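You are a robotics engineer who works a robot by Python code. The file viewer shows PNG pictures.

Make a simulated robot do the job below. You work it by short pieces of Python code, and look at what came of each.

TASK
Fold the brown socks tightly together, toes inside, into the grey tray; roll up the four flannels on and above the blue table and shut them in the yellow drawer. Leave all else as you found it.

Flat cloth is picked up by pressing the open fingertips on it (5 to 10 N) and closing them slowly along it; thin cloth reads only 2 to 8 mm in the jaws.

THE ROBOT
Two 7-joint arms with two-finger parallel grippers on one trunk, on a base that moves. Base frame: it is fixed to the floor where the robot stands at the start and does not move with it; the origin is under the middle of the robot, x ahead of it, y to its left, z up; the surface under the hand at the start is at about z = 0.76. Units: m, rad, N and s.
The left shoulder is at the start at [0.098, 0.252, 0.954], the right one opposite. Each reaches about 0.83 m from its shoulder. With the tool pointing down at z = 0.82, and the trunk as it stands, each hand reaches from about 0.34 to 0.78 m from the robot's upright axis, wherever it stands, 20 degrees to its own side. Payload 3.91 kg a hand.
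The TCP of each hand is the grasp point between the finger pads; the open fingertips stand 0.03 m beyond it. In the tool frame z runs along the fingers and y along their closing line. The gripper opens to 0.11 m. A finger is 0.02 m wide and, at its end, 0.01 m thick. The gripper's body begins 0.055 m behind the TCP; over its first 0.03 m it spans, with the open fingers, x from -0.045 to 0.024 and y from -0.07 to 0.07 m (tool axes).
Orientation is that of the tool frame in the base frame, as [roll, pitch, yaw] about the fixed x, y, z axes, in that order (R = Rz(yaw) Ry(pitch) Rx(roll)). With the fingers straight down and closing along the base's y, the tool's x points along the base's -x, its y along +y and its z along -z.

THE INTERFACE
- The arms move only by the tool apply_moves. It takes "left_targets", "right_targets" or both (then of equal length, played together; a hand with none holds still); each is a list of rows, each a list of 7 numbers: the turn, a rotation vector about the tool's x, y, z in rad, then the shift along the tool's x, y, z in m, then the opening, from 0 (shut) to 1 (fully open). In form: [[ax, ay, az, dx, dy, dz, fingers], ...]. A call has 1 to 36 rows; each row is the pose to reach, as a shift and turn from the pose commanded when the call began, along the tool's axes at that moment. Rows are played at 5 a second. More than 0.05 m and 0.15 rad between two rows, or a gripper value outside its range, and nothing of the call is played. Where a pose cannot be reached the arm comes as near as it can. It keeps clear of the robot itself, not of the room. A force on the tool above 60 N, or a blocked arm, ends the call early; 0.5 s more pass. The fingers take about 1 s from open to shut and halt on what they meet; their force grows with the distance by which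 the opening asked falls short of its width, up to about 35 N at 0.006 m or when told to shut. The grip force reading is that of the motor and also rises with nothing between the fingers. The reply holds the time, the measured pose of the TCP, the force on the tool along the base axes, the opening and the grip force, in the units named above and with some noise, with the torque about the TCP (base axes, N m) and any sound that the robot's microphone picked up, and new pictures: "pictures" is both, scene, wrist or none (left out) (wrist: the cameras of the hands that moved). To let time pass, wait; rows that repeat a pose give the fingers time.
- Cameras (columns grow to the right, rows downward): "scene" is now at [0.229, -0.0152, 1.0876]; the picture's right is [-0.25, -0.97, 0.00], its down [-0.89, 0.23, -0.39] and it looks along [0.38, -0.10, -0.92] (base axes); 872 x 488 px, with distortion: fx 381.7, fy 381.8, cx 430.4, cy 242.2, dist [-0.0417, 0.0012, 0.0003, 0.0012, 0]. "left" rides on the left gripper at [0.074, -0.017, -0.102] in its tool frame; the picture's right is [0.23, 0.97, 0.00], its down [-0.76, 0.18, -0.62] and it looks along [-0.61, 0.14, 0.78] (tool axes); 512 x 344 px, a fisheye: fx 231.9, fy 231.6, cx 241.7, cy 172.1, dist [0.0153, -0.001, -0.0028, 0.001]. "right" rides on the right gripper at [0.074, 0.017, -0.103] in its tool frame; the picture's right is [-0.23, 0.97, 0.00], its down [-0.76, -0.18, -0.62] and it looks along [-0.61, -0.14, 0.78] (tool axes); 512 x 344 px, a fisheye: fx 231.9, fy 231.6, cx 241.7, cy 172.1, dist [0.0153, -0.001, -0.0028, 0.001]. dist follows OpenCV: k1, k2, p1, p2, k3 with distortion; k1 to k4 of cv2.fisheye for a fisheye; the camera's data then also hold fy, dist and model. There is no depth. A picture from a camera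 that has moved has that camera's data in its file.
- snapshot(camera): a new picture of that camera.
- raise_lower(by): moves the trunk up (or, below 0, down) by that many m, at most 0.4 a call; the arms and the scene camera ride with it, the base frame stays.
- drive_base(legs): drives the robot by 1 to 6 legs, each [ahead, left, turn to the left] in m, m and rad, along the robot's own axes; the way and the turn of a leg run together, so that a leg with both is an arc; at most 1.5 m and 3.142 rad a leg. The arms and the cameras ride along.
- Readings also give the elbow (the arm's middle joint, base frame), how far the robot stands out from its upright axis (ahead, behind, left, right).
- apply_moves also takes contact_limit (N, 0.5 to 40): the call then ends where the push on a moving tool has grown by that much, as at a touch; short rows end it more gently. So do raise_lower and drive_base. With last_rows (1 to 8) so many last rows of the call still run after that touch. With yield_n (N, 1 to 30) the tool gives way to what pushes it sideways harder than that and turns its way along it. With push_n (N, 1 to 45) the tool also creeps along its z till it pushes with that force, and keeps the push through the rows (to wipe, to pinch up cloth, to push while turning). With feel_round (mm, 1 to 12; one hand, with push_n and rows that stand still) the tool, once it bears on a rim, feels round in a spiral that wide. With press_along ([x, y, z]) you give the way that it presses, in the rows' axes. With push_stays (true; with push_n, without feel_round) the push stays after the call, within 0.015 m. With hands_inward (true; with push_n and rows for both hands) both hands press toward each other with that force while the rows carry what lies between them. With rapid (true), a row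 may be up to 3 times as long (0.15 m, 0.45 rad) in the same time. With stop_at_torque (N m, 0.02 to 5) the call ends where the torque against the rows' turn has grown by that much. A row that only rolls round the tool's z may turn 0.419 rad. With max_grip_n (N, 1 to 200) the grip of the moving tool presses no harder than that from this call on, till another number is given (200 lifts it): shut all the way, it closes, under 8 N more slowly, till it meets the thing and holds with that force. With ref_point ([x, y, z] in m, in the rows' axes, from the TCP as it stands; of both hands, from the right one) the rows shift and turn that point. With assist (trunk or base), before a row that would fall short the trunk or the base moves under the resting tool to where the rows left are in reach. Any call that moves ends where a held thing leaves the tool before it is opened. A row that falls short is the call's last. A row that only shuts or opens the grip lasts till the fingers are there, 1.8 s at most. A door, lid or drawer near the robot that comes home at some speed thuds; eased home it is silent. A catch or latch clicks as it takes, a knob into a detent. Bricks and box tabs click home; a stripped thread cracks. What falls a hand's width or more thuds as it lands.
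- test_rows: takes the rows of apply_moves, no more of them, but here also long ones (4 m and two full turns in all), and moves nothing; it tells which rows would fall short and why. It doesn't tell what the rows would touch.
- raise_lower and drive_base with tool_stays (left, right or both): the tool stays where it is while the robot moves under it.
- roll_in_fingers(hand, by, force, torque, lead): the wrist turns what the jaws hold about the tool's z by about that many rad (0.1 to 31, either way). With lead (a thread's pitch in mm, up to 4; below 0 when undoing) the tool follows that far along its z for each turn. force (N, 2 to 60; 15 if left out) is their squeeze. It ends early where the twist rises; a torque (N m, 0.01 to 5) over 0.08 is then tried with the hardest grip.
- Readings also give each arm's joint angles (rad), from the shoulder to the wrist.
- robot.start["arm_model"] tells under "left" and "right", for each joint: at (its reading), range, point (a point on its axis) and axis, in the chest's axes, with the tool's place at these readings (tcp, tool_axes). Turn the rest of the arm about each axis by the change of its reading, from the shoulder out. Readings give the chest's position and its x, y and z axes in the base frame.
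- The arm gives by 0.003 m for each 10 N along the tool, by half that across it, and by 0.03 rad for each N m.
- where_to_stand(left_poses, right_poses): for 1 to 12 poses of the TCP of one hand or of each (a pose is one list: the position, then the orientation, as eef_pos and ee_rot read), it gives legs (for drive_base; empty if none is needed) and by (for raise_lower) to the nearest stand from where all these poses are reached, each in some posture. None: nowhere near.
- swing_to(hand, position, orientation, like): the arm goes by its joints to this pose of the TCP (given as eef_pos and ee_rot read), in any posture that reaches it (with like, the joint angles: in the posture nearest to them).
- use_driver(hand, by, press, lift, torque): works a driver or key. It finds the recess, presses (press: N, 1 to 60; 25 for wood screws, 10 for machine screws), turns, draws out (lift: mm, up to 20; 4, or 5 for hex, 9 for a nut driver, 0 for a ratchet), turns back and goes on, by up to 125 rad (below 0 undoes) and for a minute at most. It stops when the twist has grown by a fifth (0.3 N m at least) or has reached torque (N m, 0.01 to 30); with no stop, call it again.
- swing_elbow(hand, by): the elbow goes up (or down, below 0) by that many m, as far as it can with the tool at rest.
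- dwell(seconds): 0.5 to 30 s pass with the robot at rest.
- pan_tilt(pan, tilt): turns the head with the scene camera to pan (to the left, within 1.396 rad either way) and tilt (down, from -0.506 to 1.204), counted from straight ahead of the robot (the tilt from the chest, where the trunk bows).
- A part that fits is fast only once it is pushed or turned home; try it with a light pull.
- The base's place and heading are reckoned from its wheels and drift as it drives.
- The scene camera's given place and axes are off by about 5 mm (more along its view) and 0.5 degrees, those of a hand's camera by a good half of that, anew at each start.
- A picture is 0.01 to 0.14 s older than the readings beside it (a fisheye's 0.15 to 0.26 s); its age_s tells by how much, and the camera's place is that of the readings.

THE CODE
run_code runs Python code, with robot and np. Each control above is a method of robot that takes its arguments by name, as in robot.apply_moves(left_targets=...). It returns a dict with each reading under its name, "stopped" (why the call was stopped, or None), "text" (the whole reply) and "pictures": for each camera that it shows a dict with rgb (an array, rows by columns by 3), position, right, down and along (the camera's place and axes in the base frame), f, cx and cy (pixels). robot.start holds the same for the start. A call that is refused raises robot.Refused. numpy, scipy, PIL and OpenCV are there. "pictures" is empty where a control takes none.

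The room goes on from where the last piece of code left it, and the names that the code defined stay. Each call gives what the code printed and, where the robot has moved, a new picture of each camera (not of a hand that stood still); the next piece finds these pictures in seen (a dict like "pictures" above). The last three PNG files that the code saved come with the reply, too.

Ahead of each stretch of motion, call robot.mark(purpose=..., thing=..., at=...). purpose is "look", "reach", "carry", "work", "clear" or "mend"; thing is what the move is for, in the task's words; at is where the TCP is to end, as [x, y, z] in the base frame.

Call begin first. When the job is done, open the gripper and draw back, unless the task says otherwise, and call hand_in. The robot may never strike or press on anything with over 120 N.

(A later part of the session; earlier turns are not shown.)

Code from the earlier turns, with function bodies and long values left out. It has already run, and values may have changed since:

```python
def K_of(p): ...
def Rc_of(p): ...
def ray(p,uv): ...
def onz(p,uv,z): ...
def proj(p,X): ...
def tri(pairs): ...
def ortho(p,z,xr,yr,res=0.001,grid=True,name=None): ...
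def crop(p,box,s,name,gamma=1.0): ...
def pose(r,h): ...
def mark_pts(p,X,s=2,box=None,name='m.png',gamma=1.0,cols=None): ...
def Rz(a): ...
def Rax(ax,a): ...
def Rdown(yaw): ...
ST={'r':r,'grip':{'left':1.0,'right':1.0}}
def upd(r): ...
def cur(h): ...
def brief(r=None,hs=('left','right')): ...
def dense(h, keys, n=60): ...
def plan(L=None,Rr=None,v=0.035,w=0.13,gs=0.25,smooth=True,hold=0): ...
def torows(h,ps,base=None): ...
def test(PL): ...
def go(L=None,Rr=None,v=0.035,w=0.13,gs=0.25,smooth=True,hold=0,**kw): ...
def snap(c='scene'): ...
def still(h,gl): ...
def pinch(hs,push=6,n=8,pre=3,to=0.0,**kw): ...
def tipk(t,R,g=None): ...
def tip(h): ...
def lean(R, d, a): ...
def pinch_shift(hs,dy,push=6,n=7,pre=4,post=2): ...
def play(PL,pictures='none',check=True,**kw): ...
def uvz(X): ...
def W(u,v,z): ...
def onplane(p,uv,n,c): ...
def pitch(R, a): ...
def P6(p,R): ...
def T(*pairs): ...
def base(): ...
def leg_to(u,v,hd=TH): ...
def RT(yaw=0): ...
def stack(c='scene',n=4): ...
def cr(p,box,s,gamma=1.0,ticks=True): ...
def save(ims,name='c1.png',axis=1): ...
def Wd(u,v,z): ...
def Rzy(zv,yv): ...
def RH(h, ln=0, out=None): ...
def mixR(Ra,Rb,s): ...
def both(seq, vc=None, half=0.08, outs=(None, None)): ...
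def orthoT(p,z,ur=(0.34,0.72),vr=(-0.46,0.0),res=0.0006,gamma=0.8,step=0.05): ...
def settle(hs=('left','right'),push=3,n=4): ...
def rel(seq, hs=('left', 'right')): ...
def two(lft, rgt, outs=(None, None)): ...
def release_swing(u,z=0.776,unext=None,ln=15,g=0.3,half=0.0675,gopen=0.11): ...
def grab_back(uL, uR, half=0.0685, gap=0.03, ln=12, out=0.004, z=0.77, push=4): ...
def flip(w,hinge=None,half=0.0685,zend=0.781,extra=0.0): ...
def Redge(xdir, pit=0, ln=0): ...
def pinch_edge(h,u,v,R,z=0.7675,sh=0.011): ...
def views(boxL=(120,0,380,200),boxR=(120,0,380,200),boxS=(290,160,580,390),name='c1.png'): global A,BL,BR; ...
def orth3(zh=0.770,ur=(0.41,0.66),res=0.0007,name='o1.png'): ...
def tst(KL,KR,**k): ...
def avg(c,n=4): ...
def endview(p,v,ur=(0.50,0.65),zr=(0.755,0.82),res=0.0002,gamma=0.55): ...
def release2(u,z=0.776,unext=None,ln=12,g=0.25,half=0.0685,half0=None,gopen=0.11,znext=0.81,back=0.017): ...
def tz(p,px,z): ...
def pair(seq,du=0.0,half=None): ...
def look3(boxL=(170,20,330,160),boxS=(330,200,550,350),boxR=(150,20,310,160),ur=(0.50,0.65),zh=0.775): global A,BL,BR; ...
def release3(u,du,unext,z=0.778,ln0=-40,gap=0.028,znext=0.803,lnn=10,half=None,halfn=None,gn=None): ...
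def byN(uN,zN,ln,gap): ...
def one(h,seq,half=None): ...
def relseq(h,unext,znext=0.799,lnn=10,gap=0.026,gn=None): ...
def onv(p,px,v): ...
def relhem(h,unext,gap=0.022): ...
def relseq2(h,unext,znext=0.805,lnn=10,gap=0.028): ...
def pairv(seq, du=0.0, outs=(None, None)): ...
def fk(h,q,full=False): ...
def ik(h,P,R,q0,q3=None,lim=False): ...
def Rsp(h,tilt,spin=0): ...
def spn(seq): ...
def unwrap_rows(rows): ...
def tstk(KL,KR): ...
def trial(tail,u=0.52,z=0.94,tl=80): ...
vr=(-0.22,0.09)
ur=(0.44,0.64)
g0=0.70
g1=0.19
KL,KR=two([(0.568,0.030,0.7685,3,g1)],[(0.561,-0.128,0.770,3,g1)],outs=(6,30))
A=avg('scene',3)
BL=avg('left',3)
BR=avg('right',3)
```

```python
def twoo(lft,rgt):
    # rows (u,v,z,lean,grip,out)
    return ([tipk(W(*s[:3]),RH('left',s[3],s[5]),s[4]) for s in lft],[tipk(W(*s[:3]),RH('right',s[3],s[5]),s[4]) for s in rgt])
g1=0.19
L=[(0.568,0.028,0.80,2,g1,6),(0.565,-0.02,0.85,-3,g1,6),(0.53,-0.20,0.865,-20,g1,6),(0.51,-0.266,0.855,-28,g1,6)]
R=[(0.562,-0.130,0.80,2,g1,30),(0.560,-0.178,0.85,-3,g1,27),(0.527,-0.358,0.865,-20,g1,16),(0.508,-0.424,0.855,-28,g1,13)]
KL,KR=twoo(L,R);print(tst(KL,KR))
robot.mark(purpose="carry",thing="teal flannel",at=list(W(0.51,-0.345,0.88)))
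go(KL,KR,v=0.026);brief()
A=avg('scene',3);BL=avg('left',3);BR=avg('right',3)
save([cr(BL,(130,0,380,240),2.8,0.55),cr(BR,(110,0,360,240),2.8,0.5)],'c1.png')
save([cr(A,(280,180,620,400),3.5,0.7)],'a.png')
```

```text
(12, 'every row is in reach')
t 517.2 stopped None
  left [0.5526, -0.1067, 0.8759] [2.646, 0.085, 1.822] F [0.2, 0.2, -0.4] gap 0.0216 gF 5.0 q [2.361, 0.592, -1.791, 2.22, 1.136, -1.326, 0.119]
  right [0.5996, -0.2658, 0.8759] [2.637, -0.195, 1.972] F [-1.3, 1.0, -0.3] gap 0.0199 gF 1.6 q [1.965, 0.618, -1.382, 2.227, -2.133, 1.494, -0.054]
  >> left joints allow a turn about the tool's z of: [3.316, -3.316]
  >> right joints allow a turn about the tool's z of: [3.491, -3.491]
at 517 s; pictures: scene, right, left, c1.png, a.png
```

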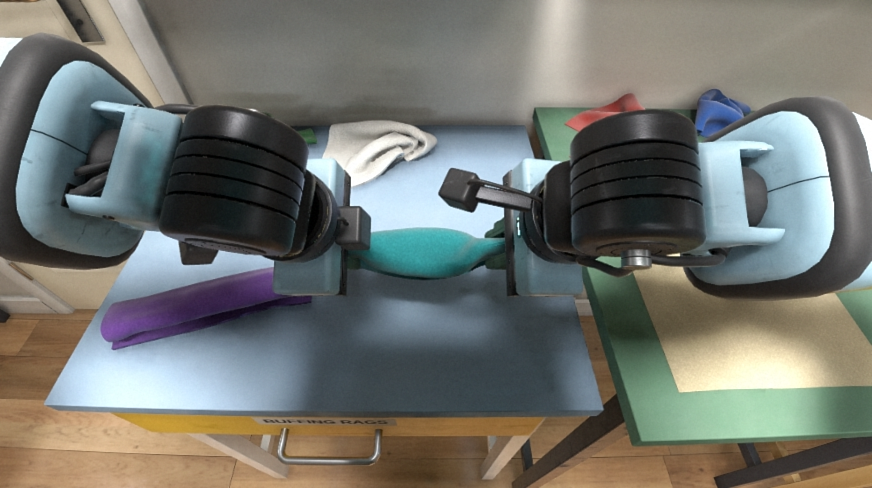

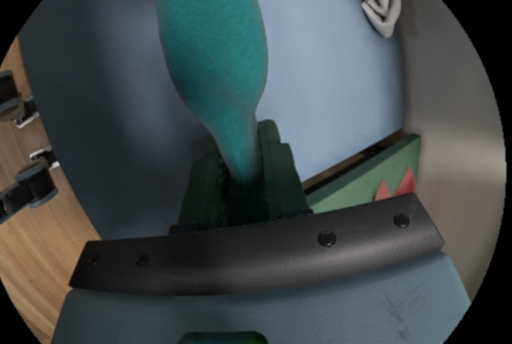

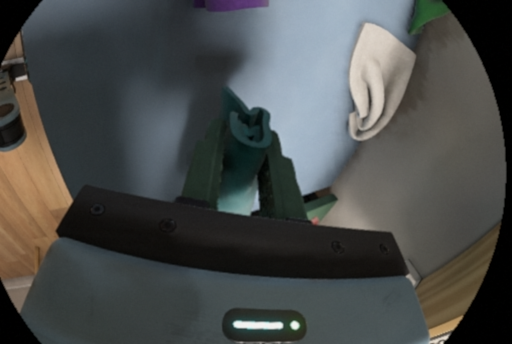

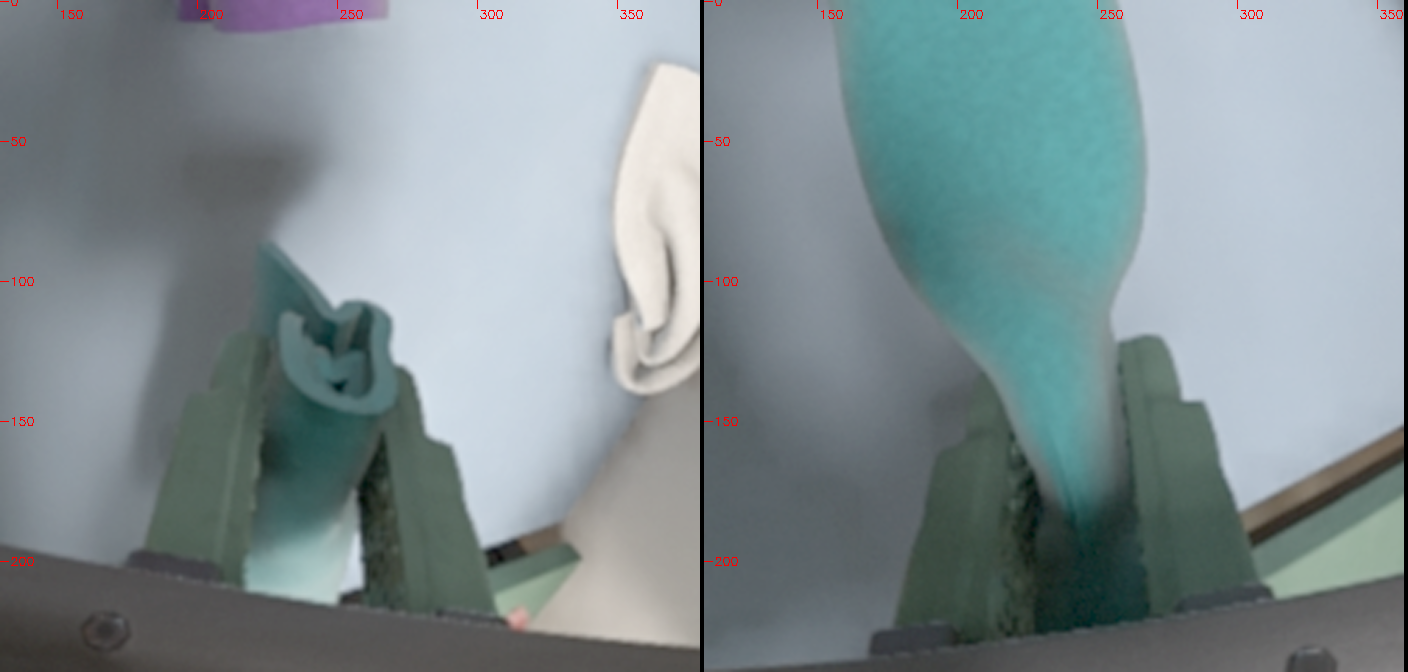

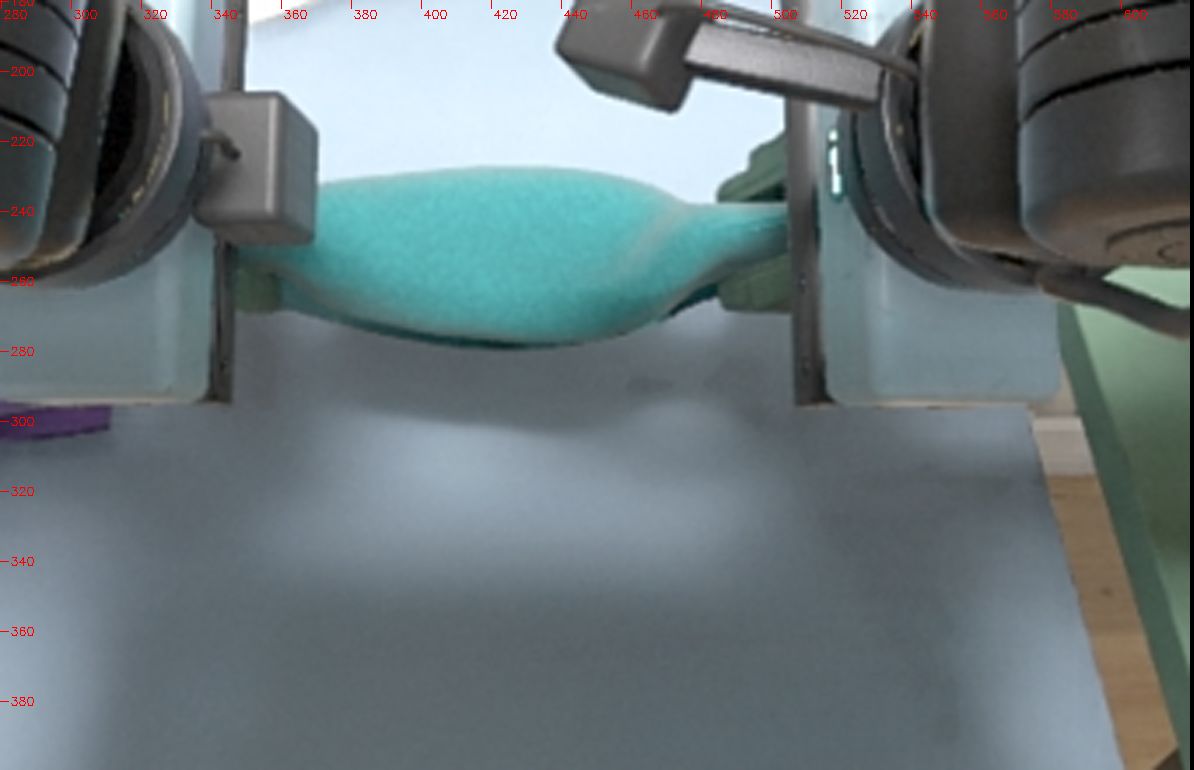

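```python
g2=0.31
L=[(0.51,-0.266,0.83,-28,0.20,6),(0.51,-0.266,0.826,-28,g2,6)]
R=[(0.508,-0.424,0.83,-28,0.20,13),(0.508,-0.424,0.826,-28,g2,13)]
KL,KR=twoo(L,R)
robot.mark(purpose="work",thing="teal flannel",at=list(W(0.50,-0.345,0.85)))
go(KL,KR,v=0.015,gs=0.035,hold=1);brief()
def lk(bs=(280,180,620,400)):
    global A,BL,BR
    A=avg('scene',3);BL=avg('left',3);BR=avg('right',3)
    save([cr(BL,(130,0,380,240),2.8,0.55),cr(BR,(110,0,360,240),2.8,0.5)],'c1.png')
    save([cr(A,bs,3.5,0.7)],'a.png')
lk()
```

```text
t 519.2 stopped None
  left [0.5532, -0.1065, 0.8491] [2.653, 0.094, 1.817] F [0.2, 0.1, -0.2] gap 0.0325 gF 0.4 q [2.304, 0.592, -1.819, 2.211, 1.065, -1.299, 0.129]
  right [0.6005, -0.2658, 0.8492] [2.646, -0.201, 1.977] F [-0.7, 0.3, -0.1] gap 0.035 gF 0.1 q [1.913, 0.625, -1.415, 2.217, -2.192, 1.452, -0.065]
  >> left joints allow a turn about the tool's z of: [3.491, -3.491]
  >> right joints allow a turn about the tool's z of: [3.665, -3.665]
at 519 s; pictures: scene, right, left, c1.png, a.png
```

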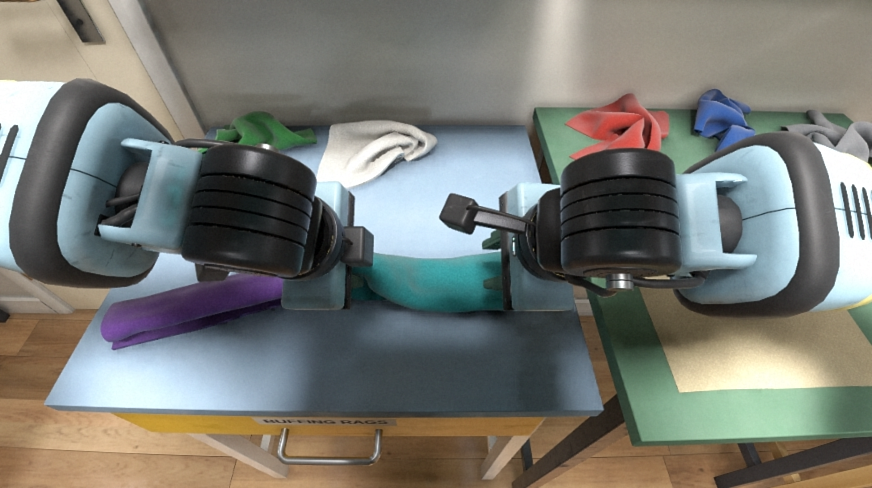

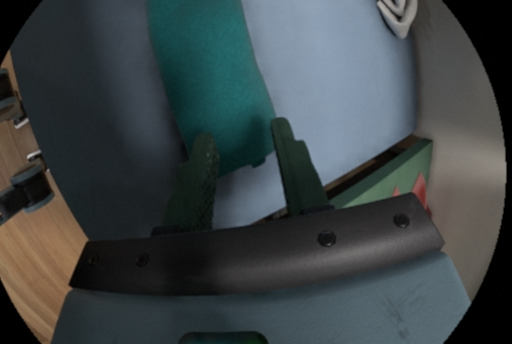

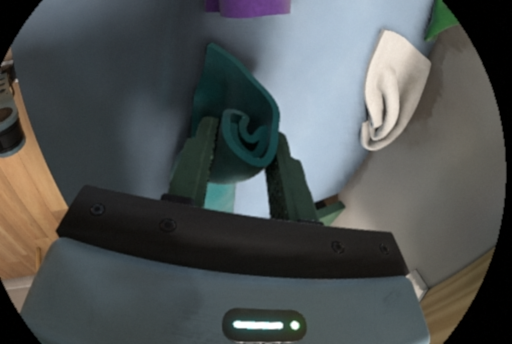

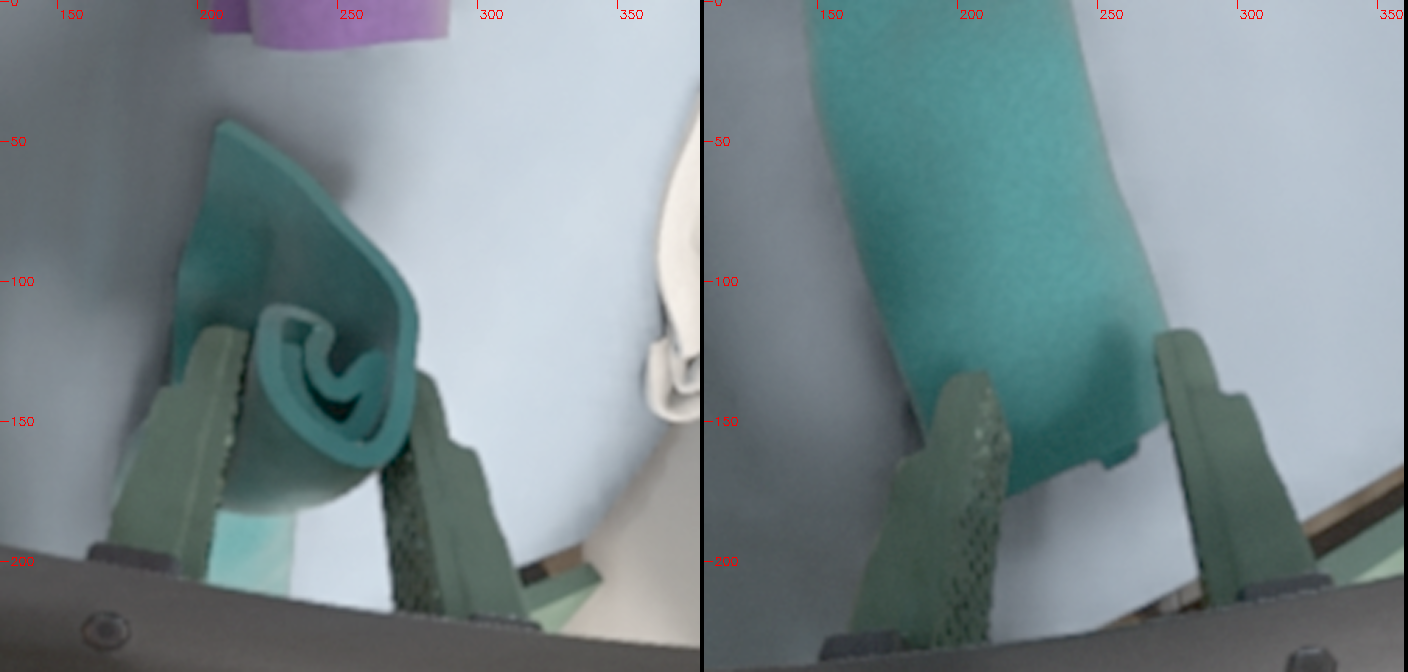

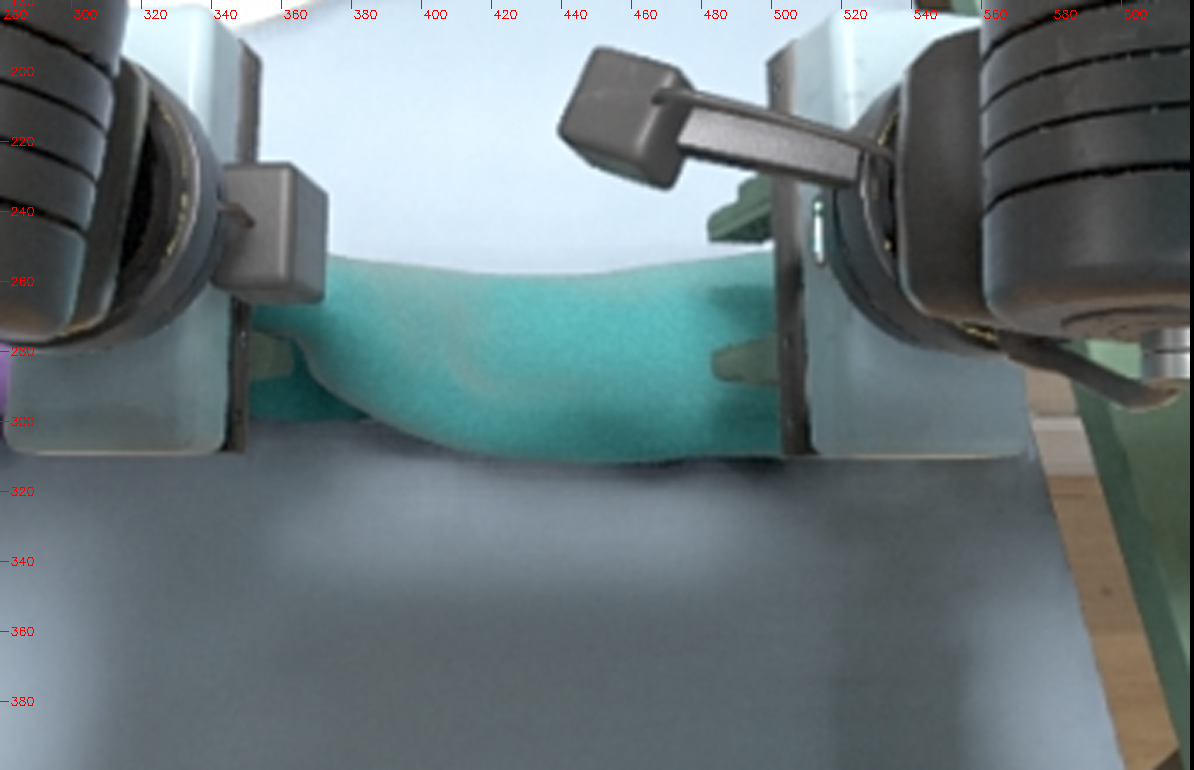

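```python
vr=(-0.52,-0.18);ur=(0.40,0.62)
save([orthoT(BL,0.770,ur,vr,0.0007,0.55,0.02),orthoT(A,0.778,ur,vr,0.0007,0.7,0.02),orthoT(BR,0.772,ur,vr,0.0007,0.5,0.02)],'o1.png')
for px in [(196,175),(274,150),(150,60),(247,60),(145,5),(240,5)]:
    print(px,tz(BR,px,0.772))
print(tz(BL,(210,42),0.768),tz(BL,(210,42),0.78),uvz(BR['position']))
```

```text
(196, 175) [ 0.4798 -0.4575  0.772 ]
(274, 150) [ 0.5598 -0.4624  0.772 ]
(150, 60) [ 0.4713 -0.3535  0.772 ]
(247, 60) [ 0.5513 -0.3727  0.772 ]
(145, 5) [ 0.4777 -0.307   0.772 ]
(240, 5) [ 0.5572 -0.321   0.772 ]
[ 0.5024 -0.2203  0.768 ] [ 0.4976 -0.2171  0.78  ] [ 0.457  -0.381   0.9608]
at 519 s; pictures: o1.png
```

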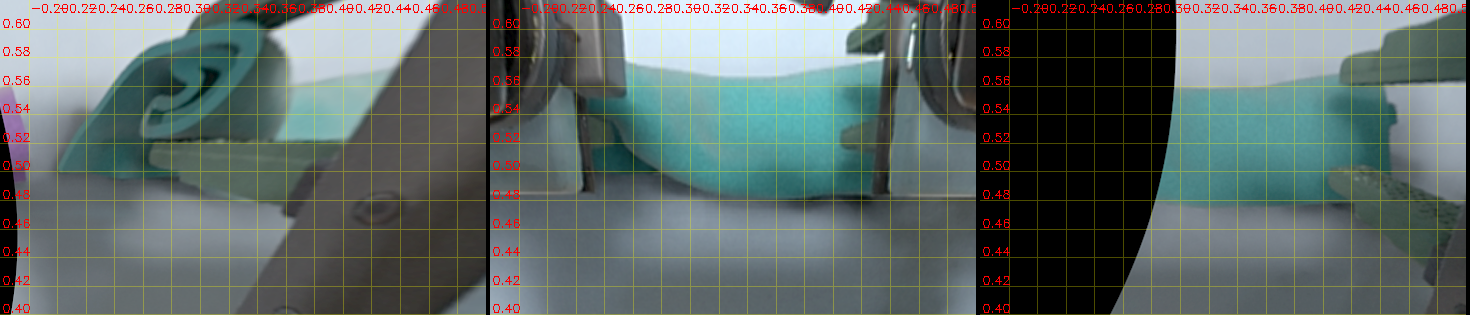

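```python
L=[(0.51,-0.266,0.822,-22,0.22,6),(0.51,-0.266,0.815,-12,0.15,6),(0.51,-0.266,0.812,-8,0.15,6)]
R=[(0.492,-0.421,0.81,-18,0.30,13),(0.486,-0.42,0.79,-10,0.30,13),(0.486,-0.42,0.7695,-8,0.30,13)]
KL,KR=twoo(L,R)
robot.mark(purpose="mend",thing="teal flannel",at=list(W(0.486,-0.42,0.795)))
go(KL,KR,v=0.014,gs=0.06);brief()
lk()
```

```text
t 520.7 stopped stopped in row 6 (left hand): the held thing left the tool; the commanded pose is now the measured one
  left [0.5612, -0.1042, 0.8385] [2.977, 0.103, 1.848] F [0.2, -0.1, 0.1] gap 0.016 gF 8.7 q [2.272, 0.564, -1.775, 1.977, 1.463, -1.272, -0.147]
  right [0.5848, -0.2662, 0.8003] [2.99, -0.223, 1.902] F [-0.4, 0.4, 0.5] gap 0.0322 gF 0.1 q [1.834, 0.586, -1.405, 2.042, -1.922, 1.429, -0.166]
  >> left joints allow a turn about the tool's z of: [2.793, -3.142]
  >> right joints allow a turn about the tool's z of: [3.491, -2.967]
  >> stopped in row 6 (left hand): the held thing left the tool; the commanded pose is now the measured one
Traceback (most recent call last):
  File "code172", line 5, in <module>
    go(KL,KR,v=0.014,gs=0.06);brief()
    ~~^^^^^^^^^^^^^^^^^^^^^^^
  File "code5", line 65, in go
    return play(plan(L,Rr,v,w,gs,smooth,hold),**kw)
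  File "code26", line 16, in play
    brief(); raise RuntimeError('stopped')
             ^^^^^^^^^^^^^^^^^^^^^^^^^^^^^
RuntimeError: stopped
at 521 s; pictures: scene, right, left
```

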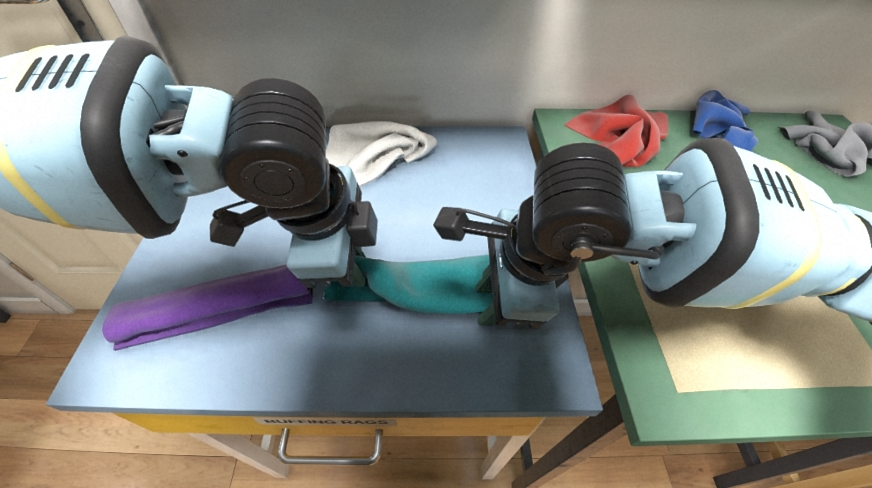

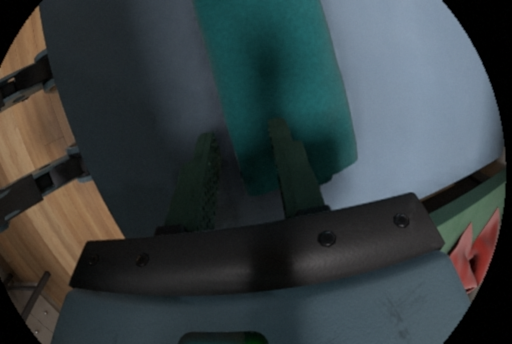

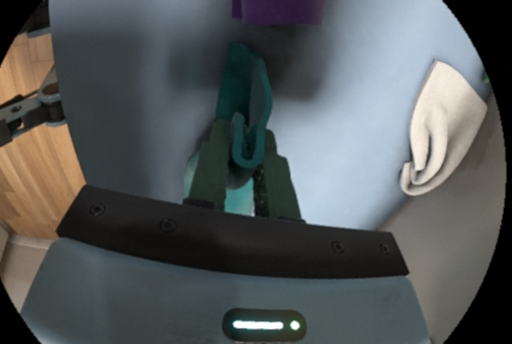

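```python
ST['grip']['left']=0.15;ST['grip']['right']=0.30
print(uvz(tip('right')))
robot.mark(purpose="reach",thing="teal flannel",at=list(W(0.487,-0.42,0.795)))
go(None,[tipk(W(0.487,-0.42,0.7695),RH('right',-8),0.30)],v=0.01)
r=pinch_shift(['right'],0.009,push=4);brief();print(uvz(tip('right')))
lk()
```

```text
[ 0.4851 -0.4197  0.7752]
t 524.1 stopped None
  left [0.5609, -0.1041, 0.8386] [2.974, 0.103, 1.848] F [0.1, 0.0, 0.1] gap 0.016 gF 8.2 q [2.272, 0.564, -1.775, 1.979, 1.459, -1.272, -0.145]
  right [0.5948, -0.2627, 0.7959] [2.993, -0.227, 1.901] F [-1.1, -0.3, 3.9] gap 0.0067 gF 15.8 q [1.829, 0.578, -1.403, 1.997, -1.92, 1.417, -0.201]
  >> right joints allow a turn about the tool's z of: [3.491, -2.793]
[ 0.4957 -0.4192  0.7708]
at 524 s; pictures: scene, right, c1.png, a.png
```

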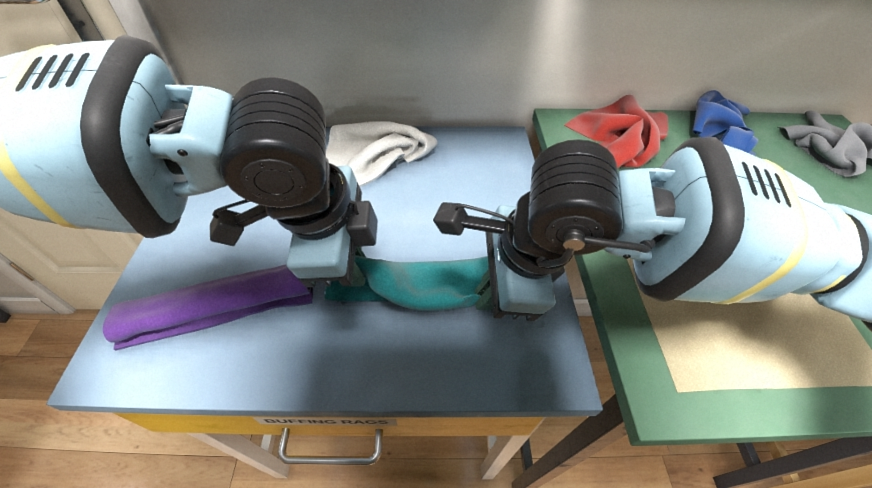

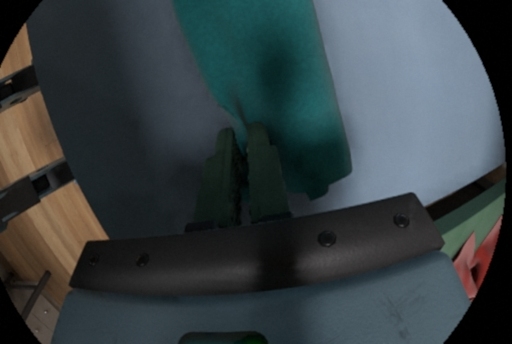

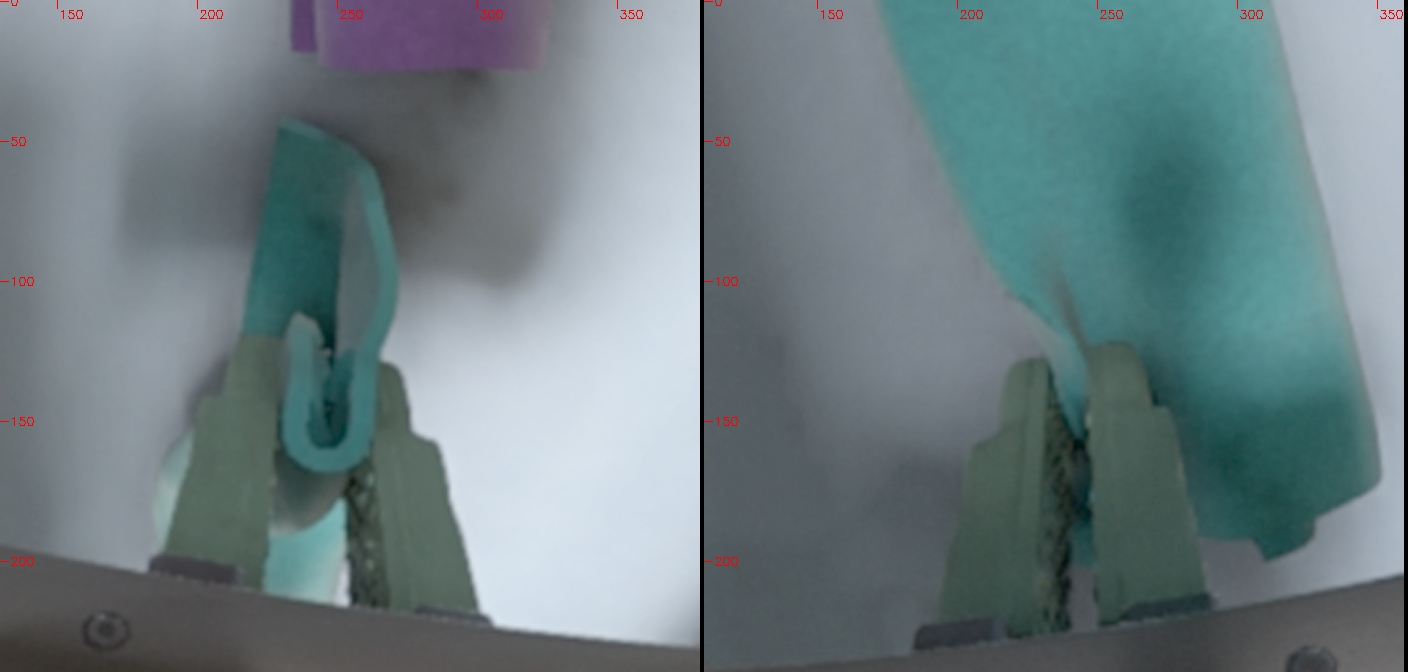

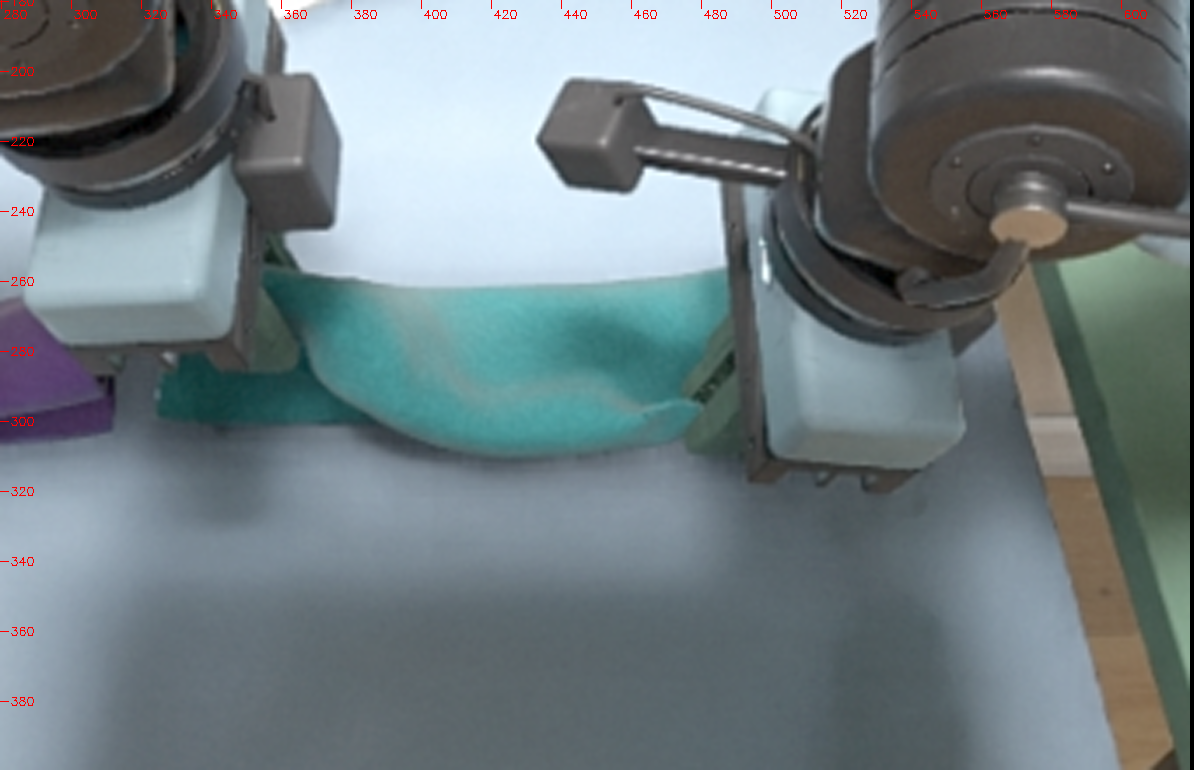

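```python
L=[(0.515,-0.266,0.815,0,0.15,6),(0.535,-0.266,0.812,14,0.15,6),(0.555,-0.266,0.798,28,0.15,6),(0.567,-0.266,0.783,38,0.15,6)]
R=[(0.508,-0.419,0.803,0,0,13),(0.542,-0.419,0.822,12,0,13),(0.58,-0.419,0.812,26,0,13),(0.603,-0.419,0.786,36,0,13)]
KL,KR=twoo(L,R);print(tst(KL,KR))
robot.mark(purpose="work",thing="teal flannel",at=list(W(0.60,-0.345,0.81)))
go(KL,KR,v=0.018);brief()
lk()
```

```text
(8, 'right hand would fall short: row 8 (row 8: the arm is stretched; short by 0.006 m and 0.017 rad; the last pose is in reach with the trunk moved by -0.05 m; with assist the robot looks for a place from which the rows are in reach)')
Traceback (most recent call last):
  File "code174", line 5, in <module>
    go(KL,KR,v=0.018);brief()
    ~~^^^^^^^^^^^^^^^
  File "code5", line 65, in go
    return play(plan(L,Rr,v,w,gs,smooth,hold),**kw)
  File "code26", line 7, in play
    if not t['text'].startswith('every row is in reach'): raise RuntimeError('not played (%d rows): '%n+t['text'])
                                                          ^^^^^^^^^^^^^^^^^^^^^^^^^^^^^^^^^^^^^^^^^^^^^^^^^^^^^^^^
RuntimeError: not played (11 rows): right hand would fall short: row 11 (row 11: the arm is stretched; short by 0.006 m and 0.017 rad; the last pose is in reach with the trunk moved by -0.05 m; with assist the robot looks for a place from which the rows are in reach)
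at 524 s; pictures: scene
```

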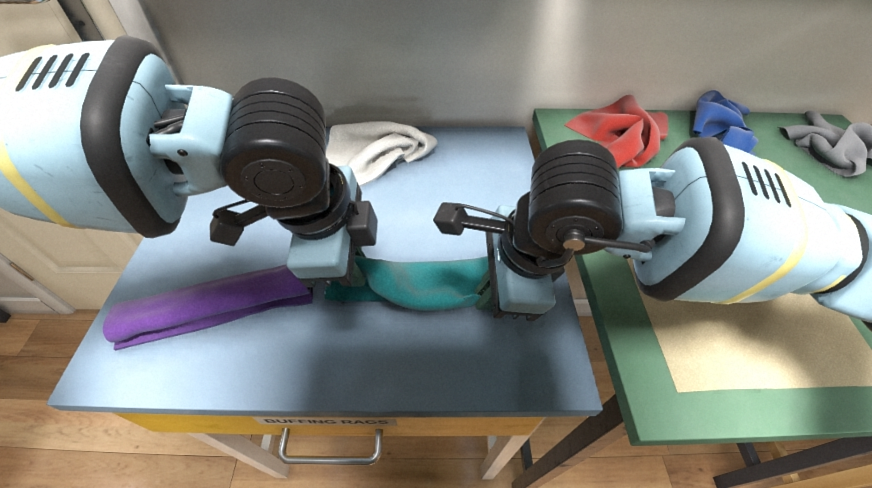

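```python
L=[(0.515,-0.266,0.815,0,0.15,6),(0.533,-0.266,0.812,13,0.15,6),(0.552,-0.266,0.798,26,0.15,6),(0.563,-0.266,0.783,35,0.15,6)]
R=[(0.508,-0.419,0.803,-2,0,13),(0.542,-0.419,0.822,8,0,13),(0.578,-0.419,0.812,19,0,13),(0.600,-0.419,0.786,27,0,13)]
KL,KR=twoo(L,R);print(tst(KL,KR))
robot.mark(purpose="work",thing="teal flannel",at=list(W(0.60,-0.345,0.81)))
go(KL,KR,v=0.018);brief()
lk()
```

```text
(7, 'every row is in reach')
t 526.7 stopped None
  left [0.6303, -0.0831, 0.8037] [-2.527, 0.085, 1.93] F [0.0, 0.0, -0.1] gap 0.0154 gF 6.2 q [2.061, 0.159, -1.709, 0.824, 2.075, -1.81, -0.85]
  right [0.7098, -0.2278, 0.8059] [-2.658, -0.202, 1.761] F [0.3, 0.1, 0.0] gap 0.0042 gF 34.8 q [1.943, 0.122, -1.328, 0.749, -1.403, 1.803, -0.859]
  >> left joints allow a turn about the tool's z of: [2.094, -4.014]
  >> right joints allow a turn about the tool's z of: [3.84, -2.094]
at 527 s; pictures: scene, right, left, c1.png, a.png
```

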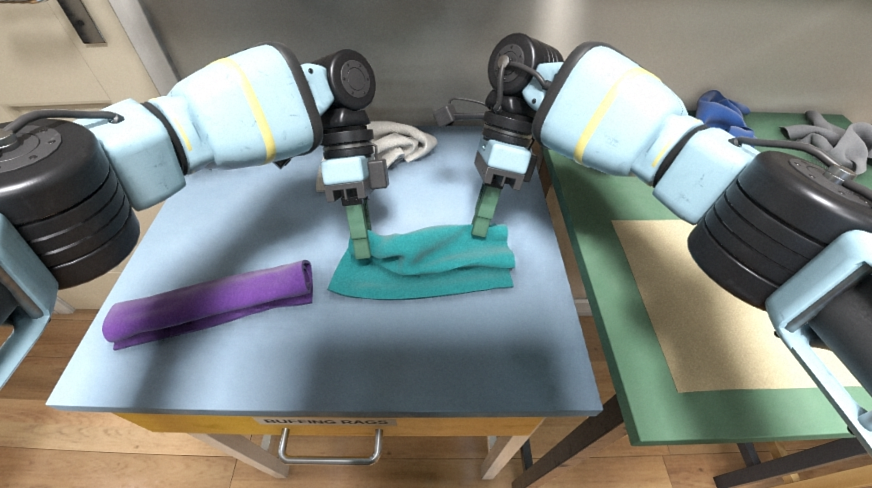

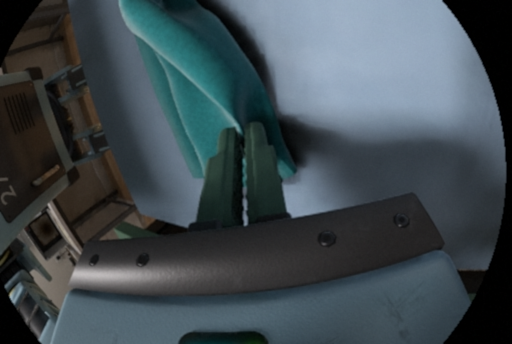

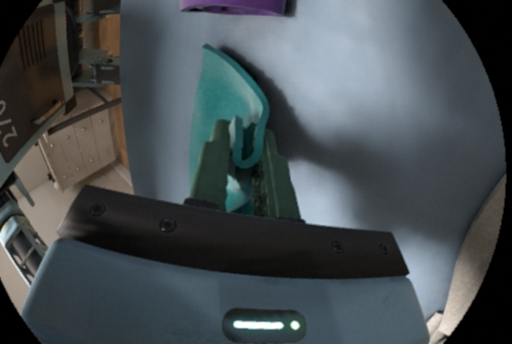

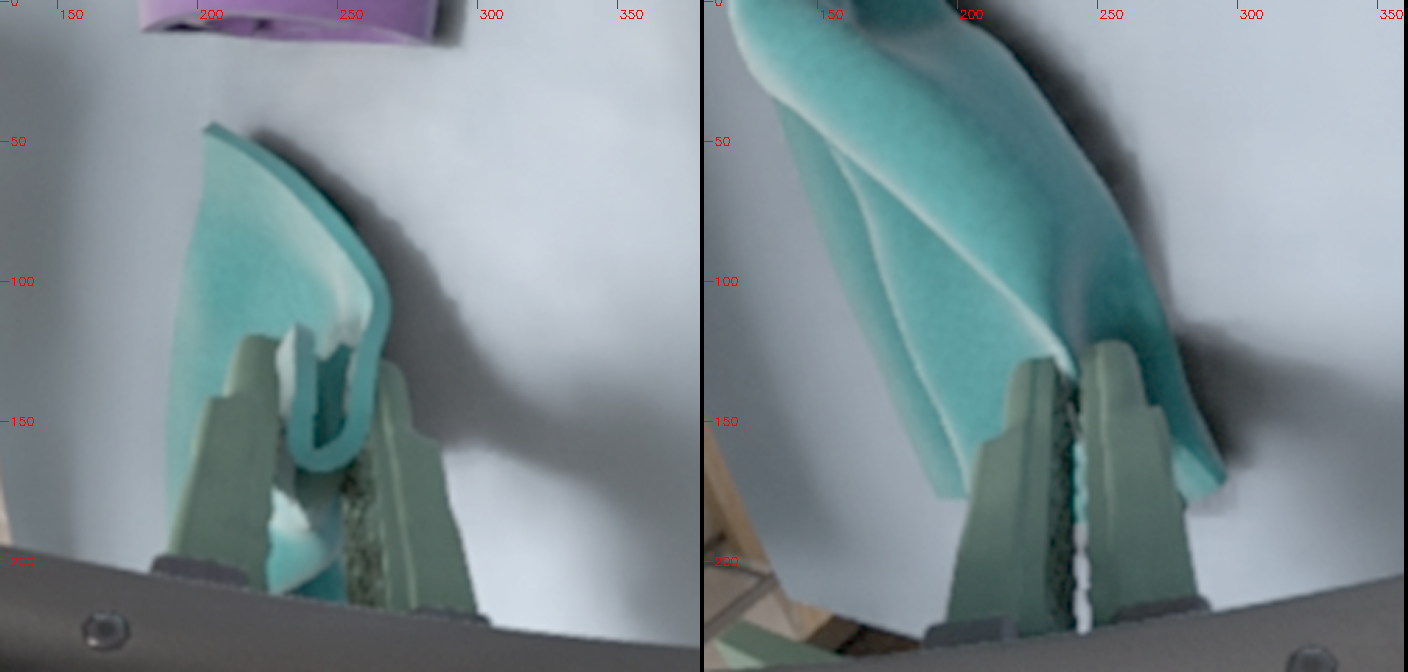

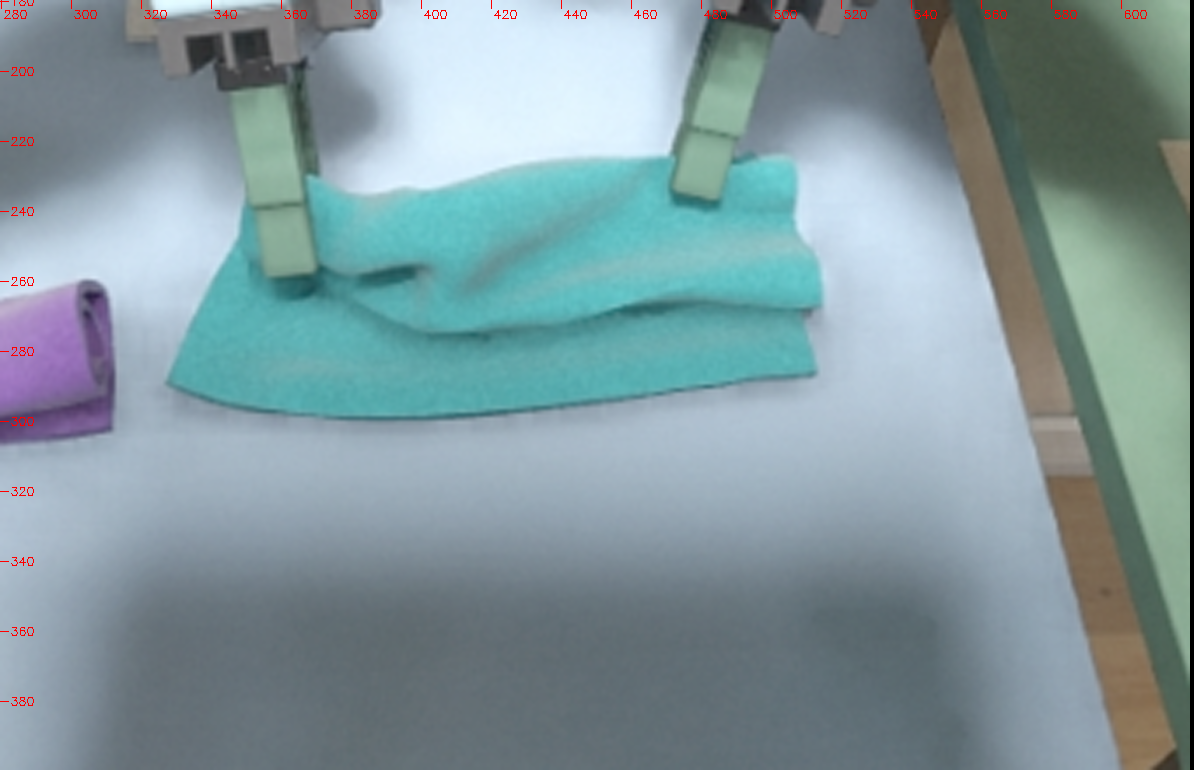

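```python
for px in [(328,289),(345,295),(370,298),(400,299),(440,296),(480,290),(513,286)]: print(px,tz(A,px,0.771))
L=[(0.572,-0.266,0.782,34,0.30,6),(0.590,-0.266,0.792,28,0.46,6),(0.580,-0.268,0.825,16,0.44,6),(0.535,-0.275,0.822,4,0.30,6),(0.512,-0.278,0.80,0,0.28,6)]
R=[(0.603,-0.419,0.785,25,0.12,13),(0.604,-0.419,0.795,21,0.26,13),(0.588,-0.419,0.822,12,0.28,13),(0.545,-0.419,0.822,3,0.28,13),(0.522,-0.419,0.80,0,0.28,13)]
KL,KR=twoo(L,R);print(tst(KL,KR))
robot.mark(purpose="reach",thing="edge of the teal flannel",at=list(W(0.515,-0.35,0.795)))
go(KL,KR,v=0.02,gs=0.08);brief()
lk();VC=-0.348;orth3(zh=0.766,ur=(0.45,0.66),res=0.0006)
```

```text
(328, 289) [ 0.5206 -0.2179  0.771 ]
(345, 295) [ 0.5112 -0.2421  0.771 ]
(370, 298) [ 0.5066 -0.2759  0.771 ]
(400, 299) [ 0.5051 -0.3155  0.771 ]
(440, 296) [ 0.5096 -0.3682  0.771 ]
(480, 290) [ 0.5189 -0.4219  0.771 ]
(513, 286) [ 0.5251 -0.467   0.771 ]
(7, 'every row is in reach')
t 529.6 stopped None
  left [0.5696, -0.113, 0.8258] [-3.137, 0.105, 1.866] F [0.2, 0.0, -0.3] gap 0.0325 gF 0.1 q [2.257, 0.497, -1.785, 1.819, 1.655, -1.288, -0.274]
  right [0.6232, -0.2537, 0.826] [-3.14, -0.224, 1.869] F [0.0, 0.3, 0.1] gap 0.0294 gF 0.1 q [1.901, 0.515, -1.347, 1.794, -1.691, 1.499, -0.33]
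  >> left joints allow a turn about the tool's z of: [2.618, -3.316]
  >> right joints allow a turn about the tool's z of: [3.316, -2.618]
at 530 s; pictures: scene, right, left, c1.png, a.png, o1.png
```

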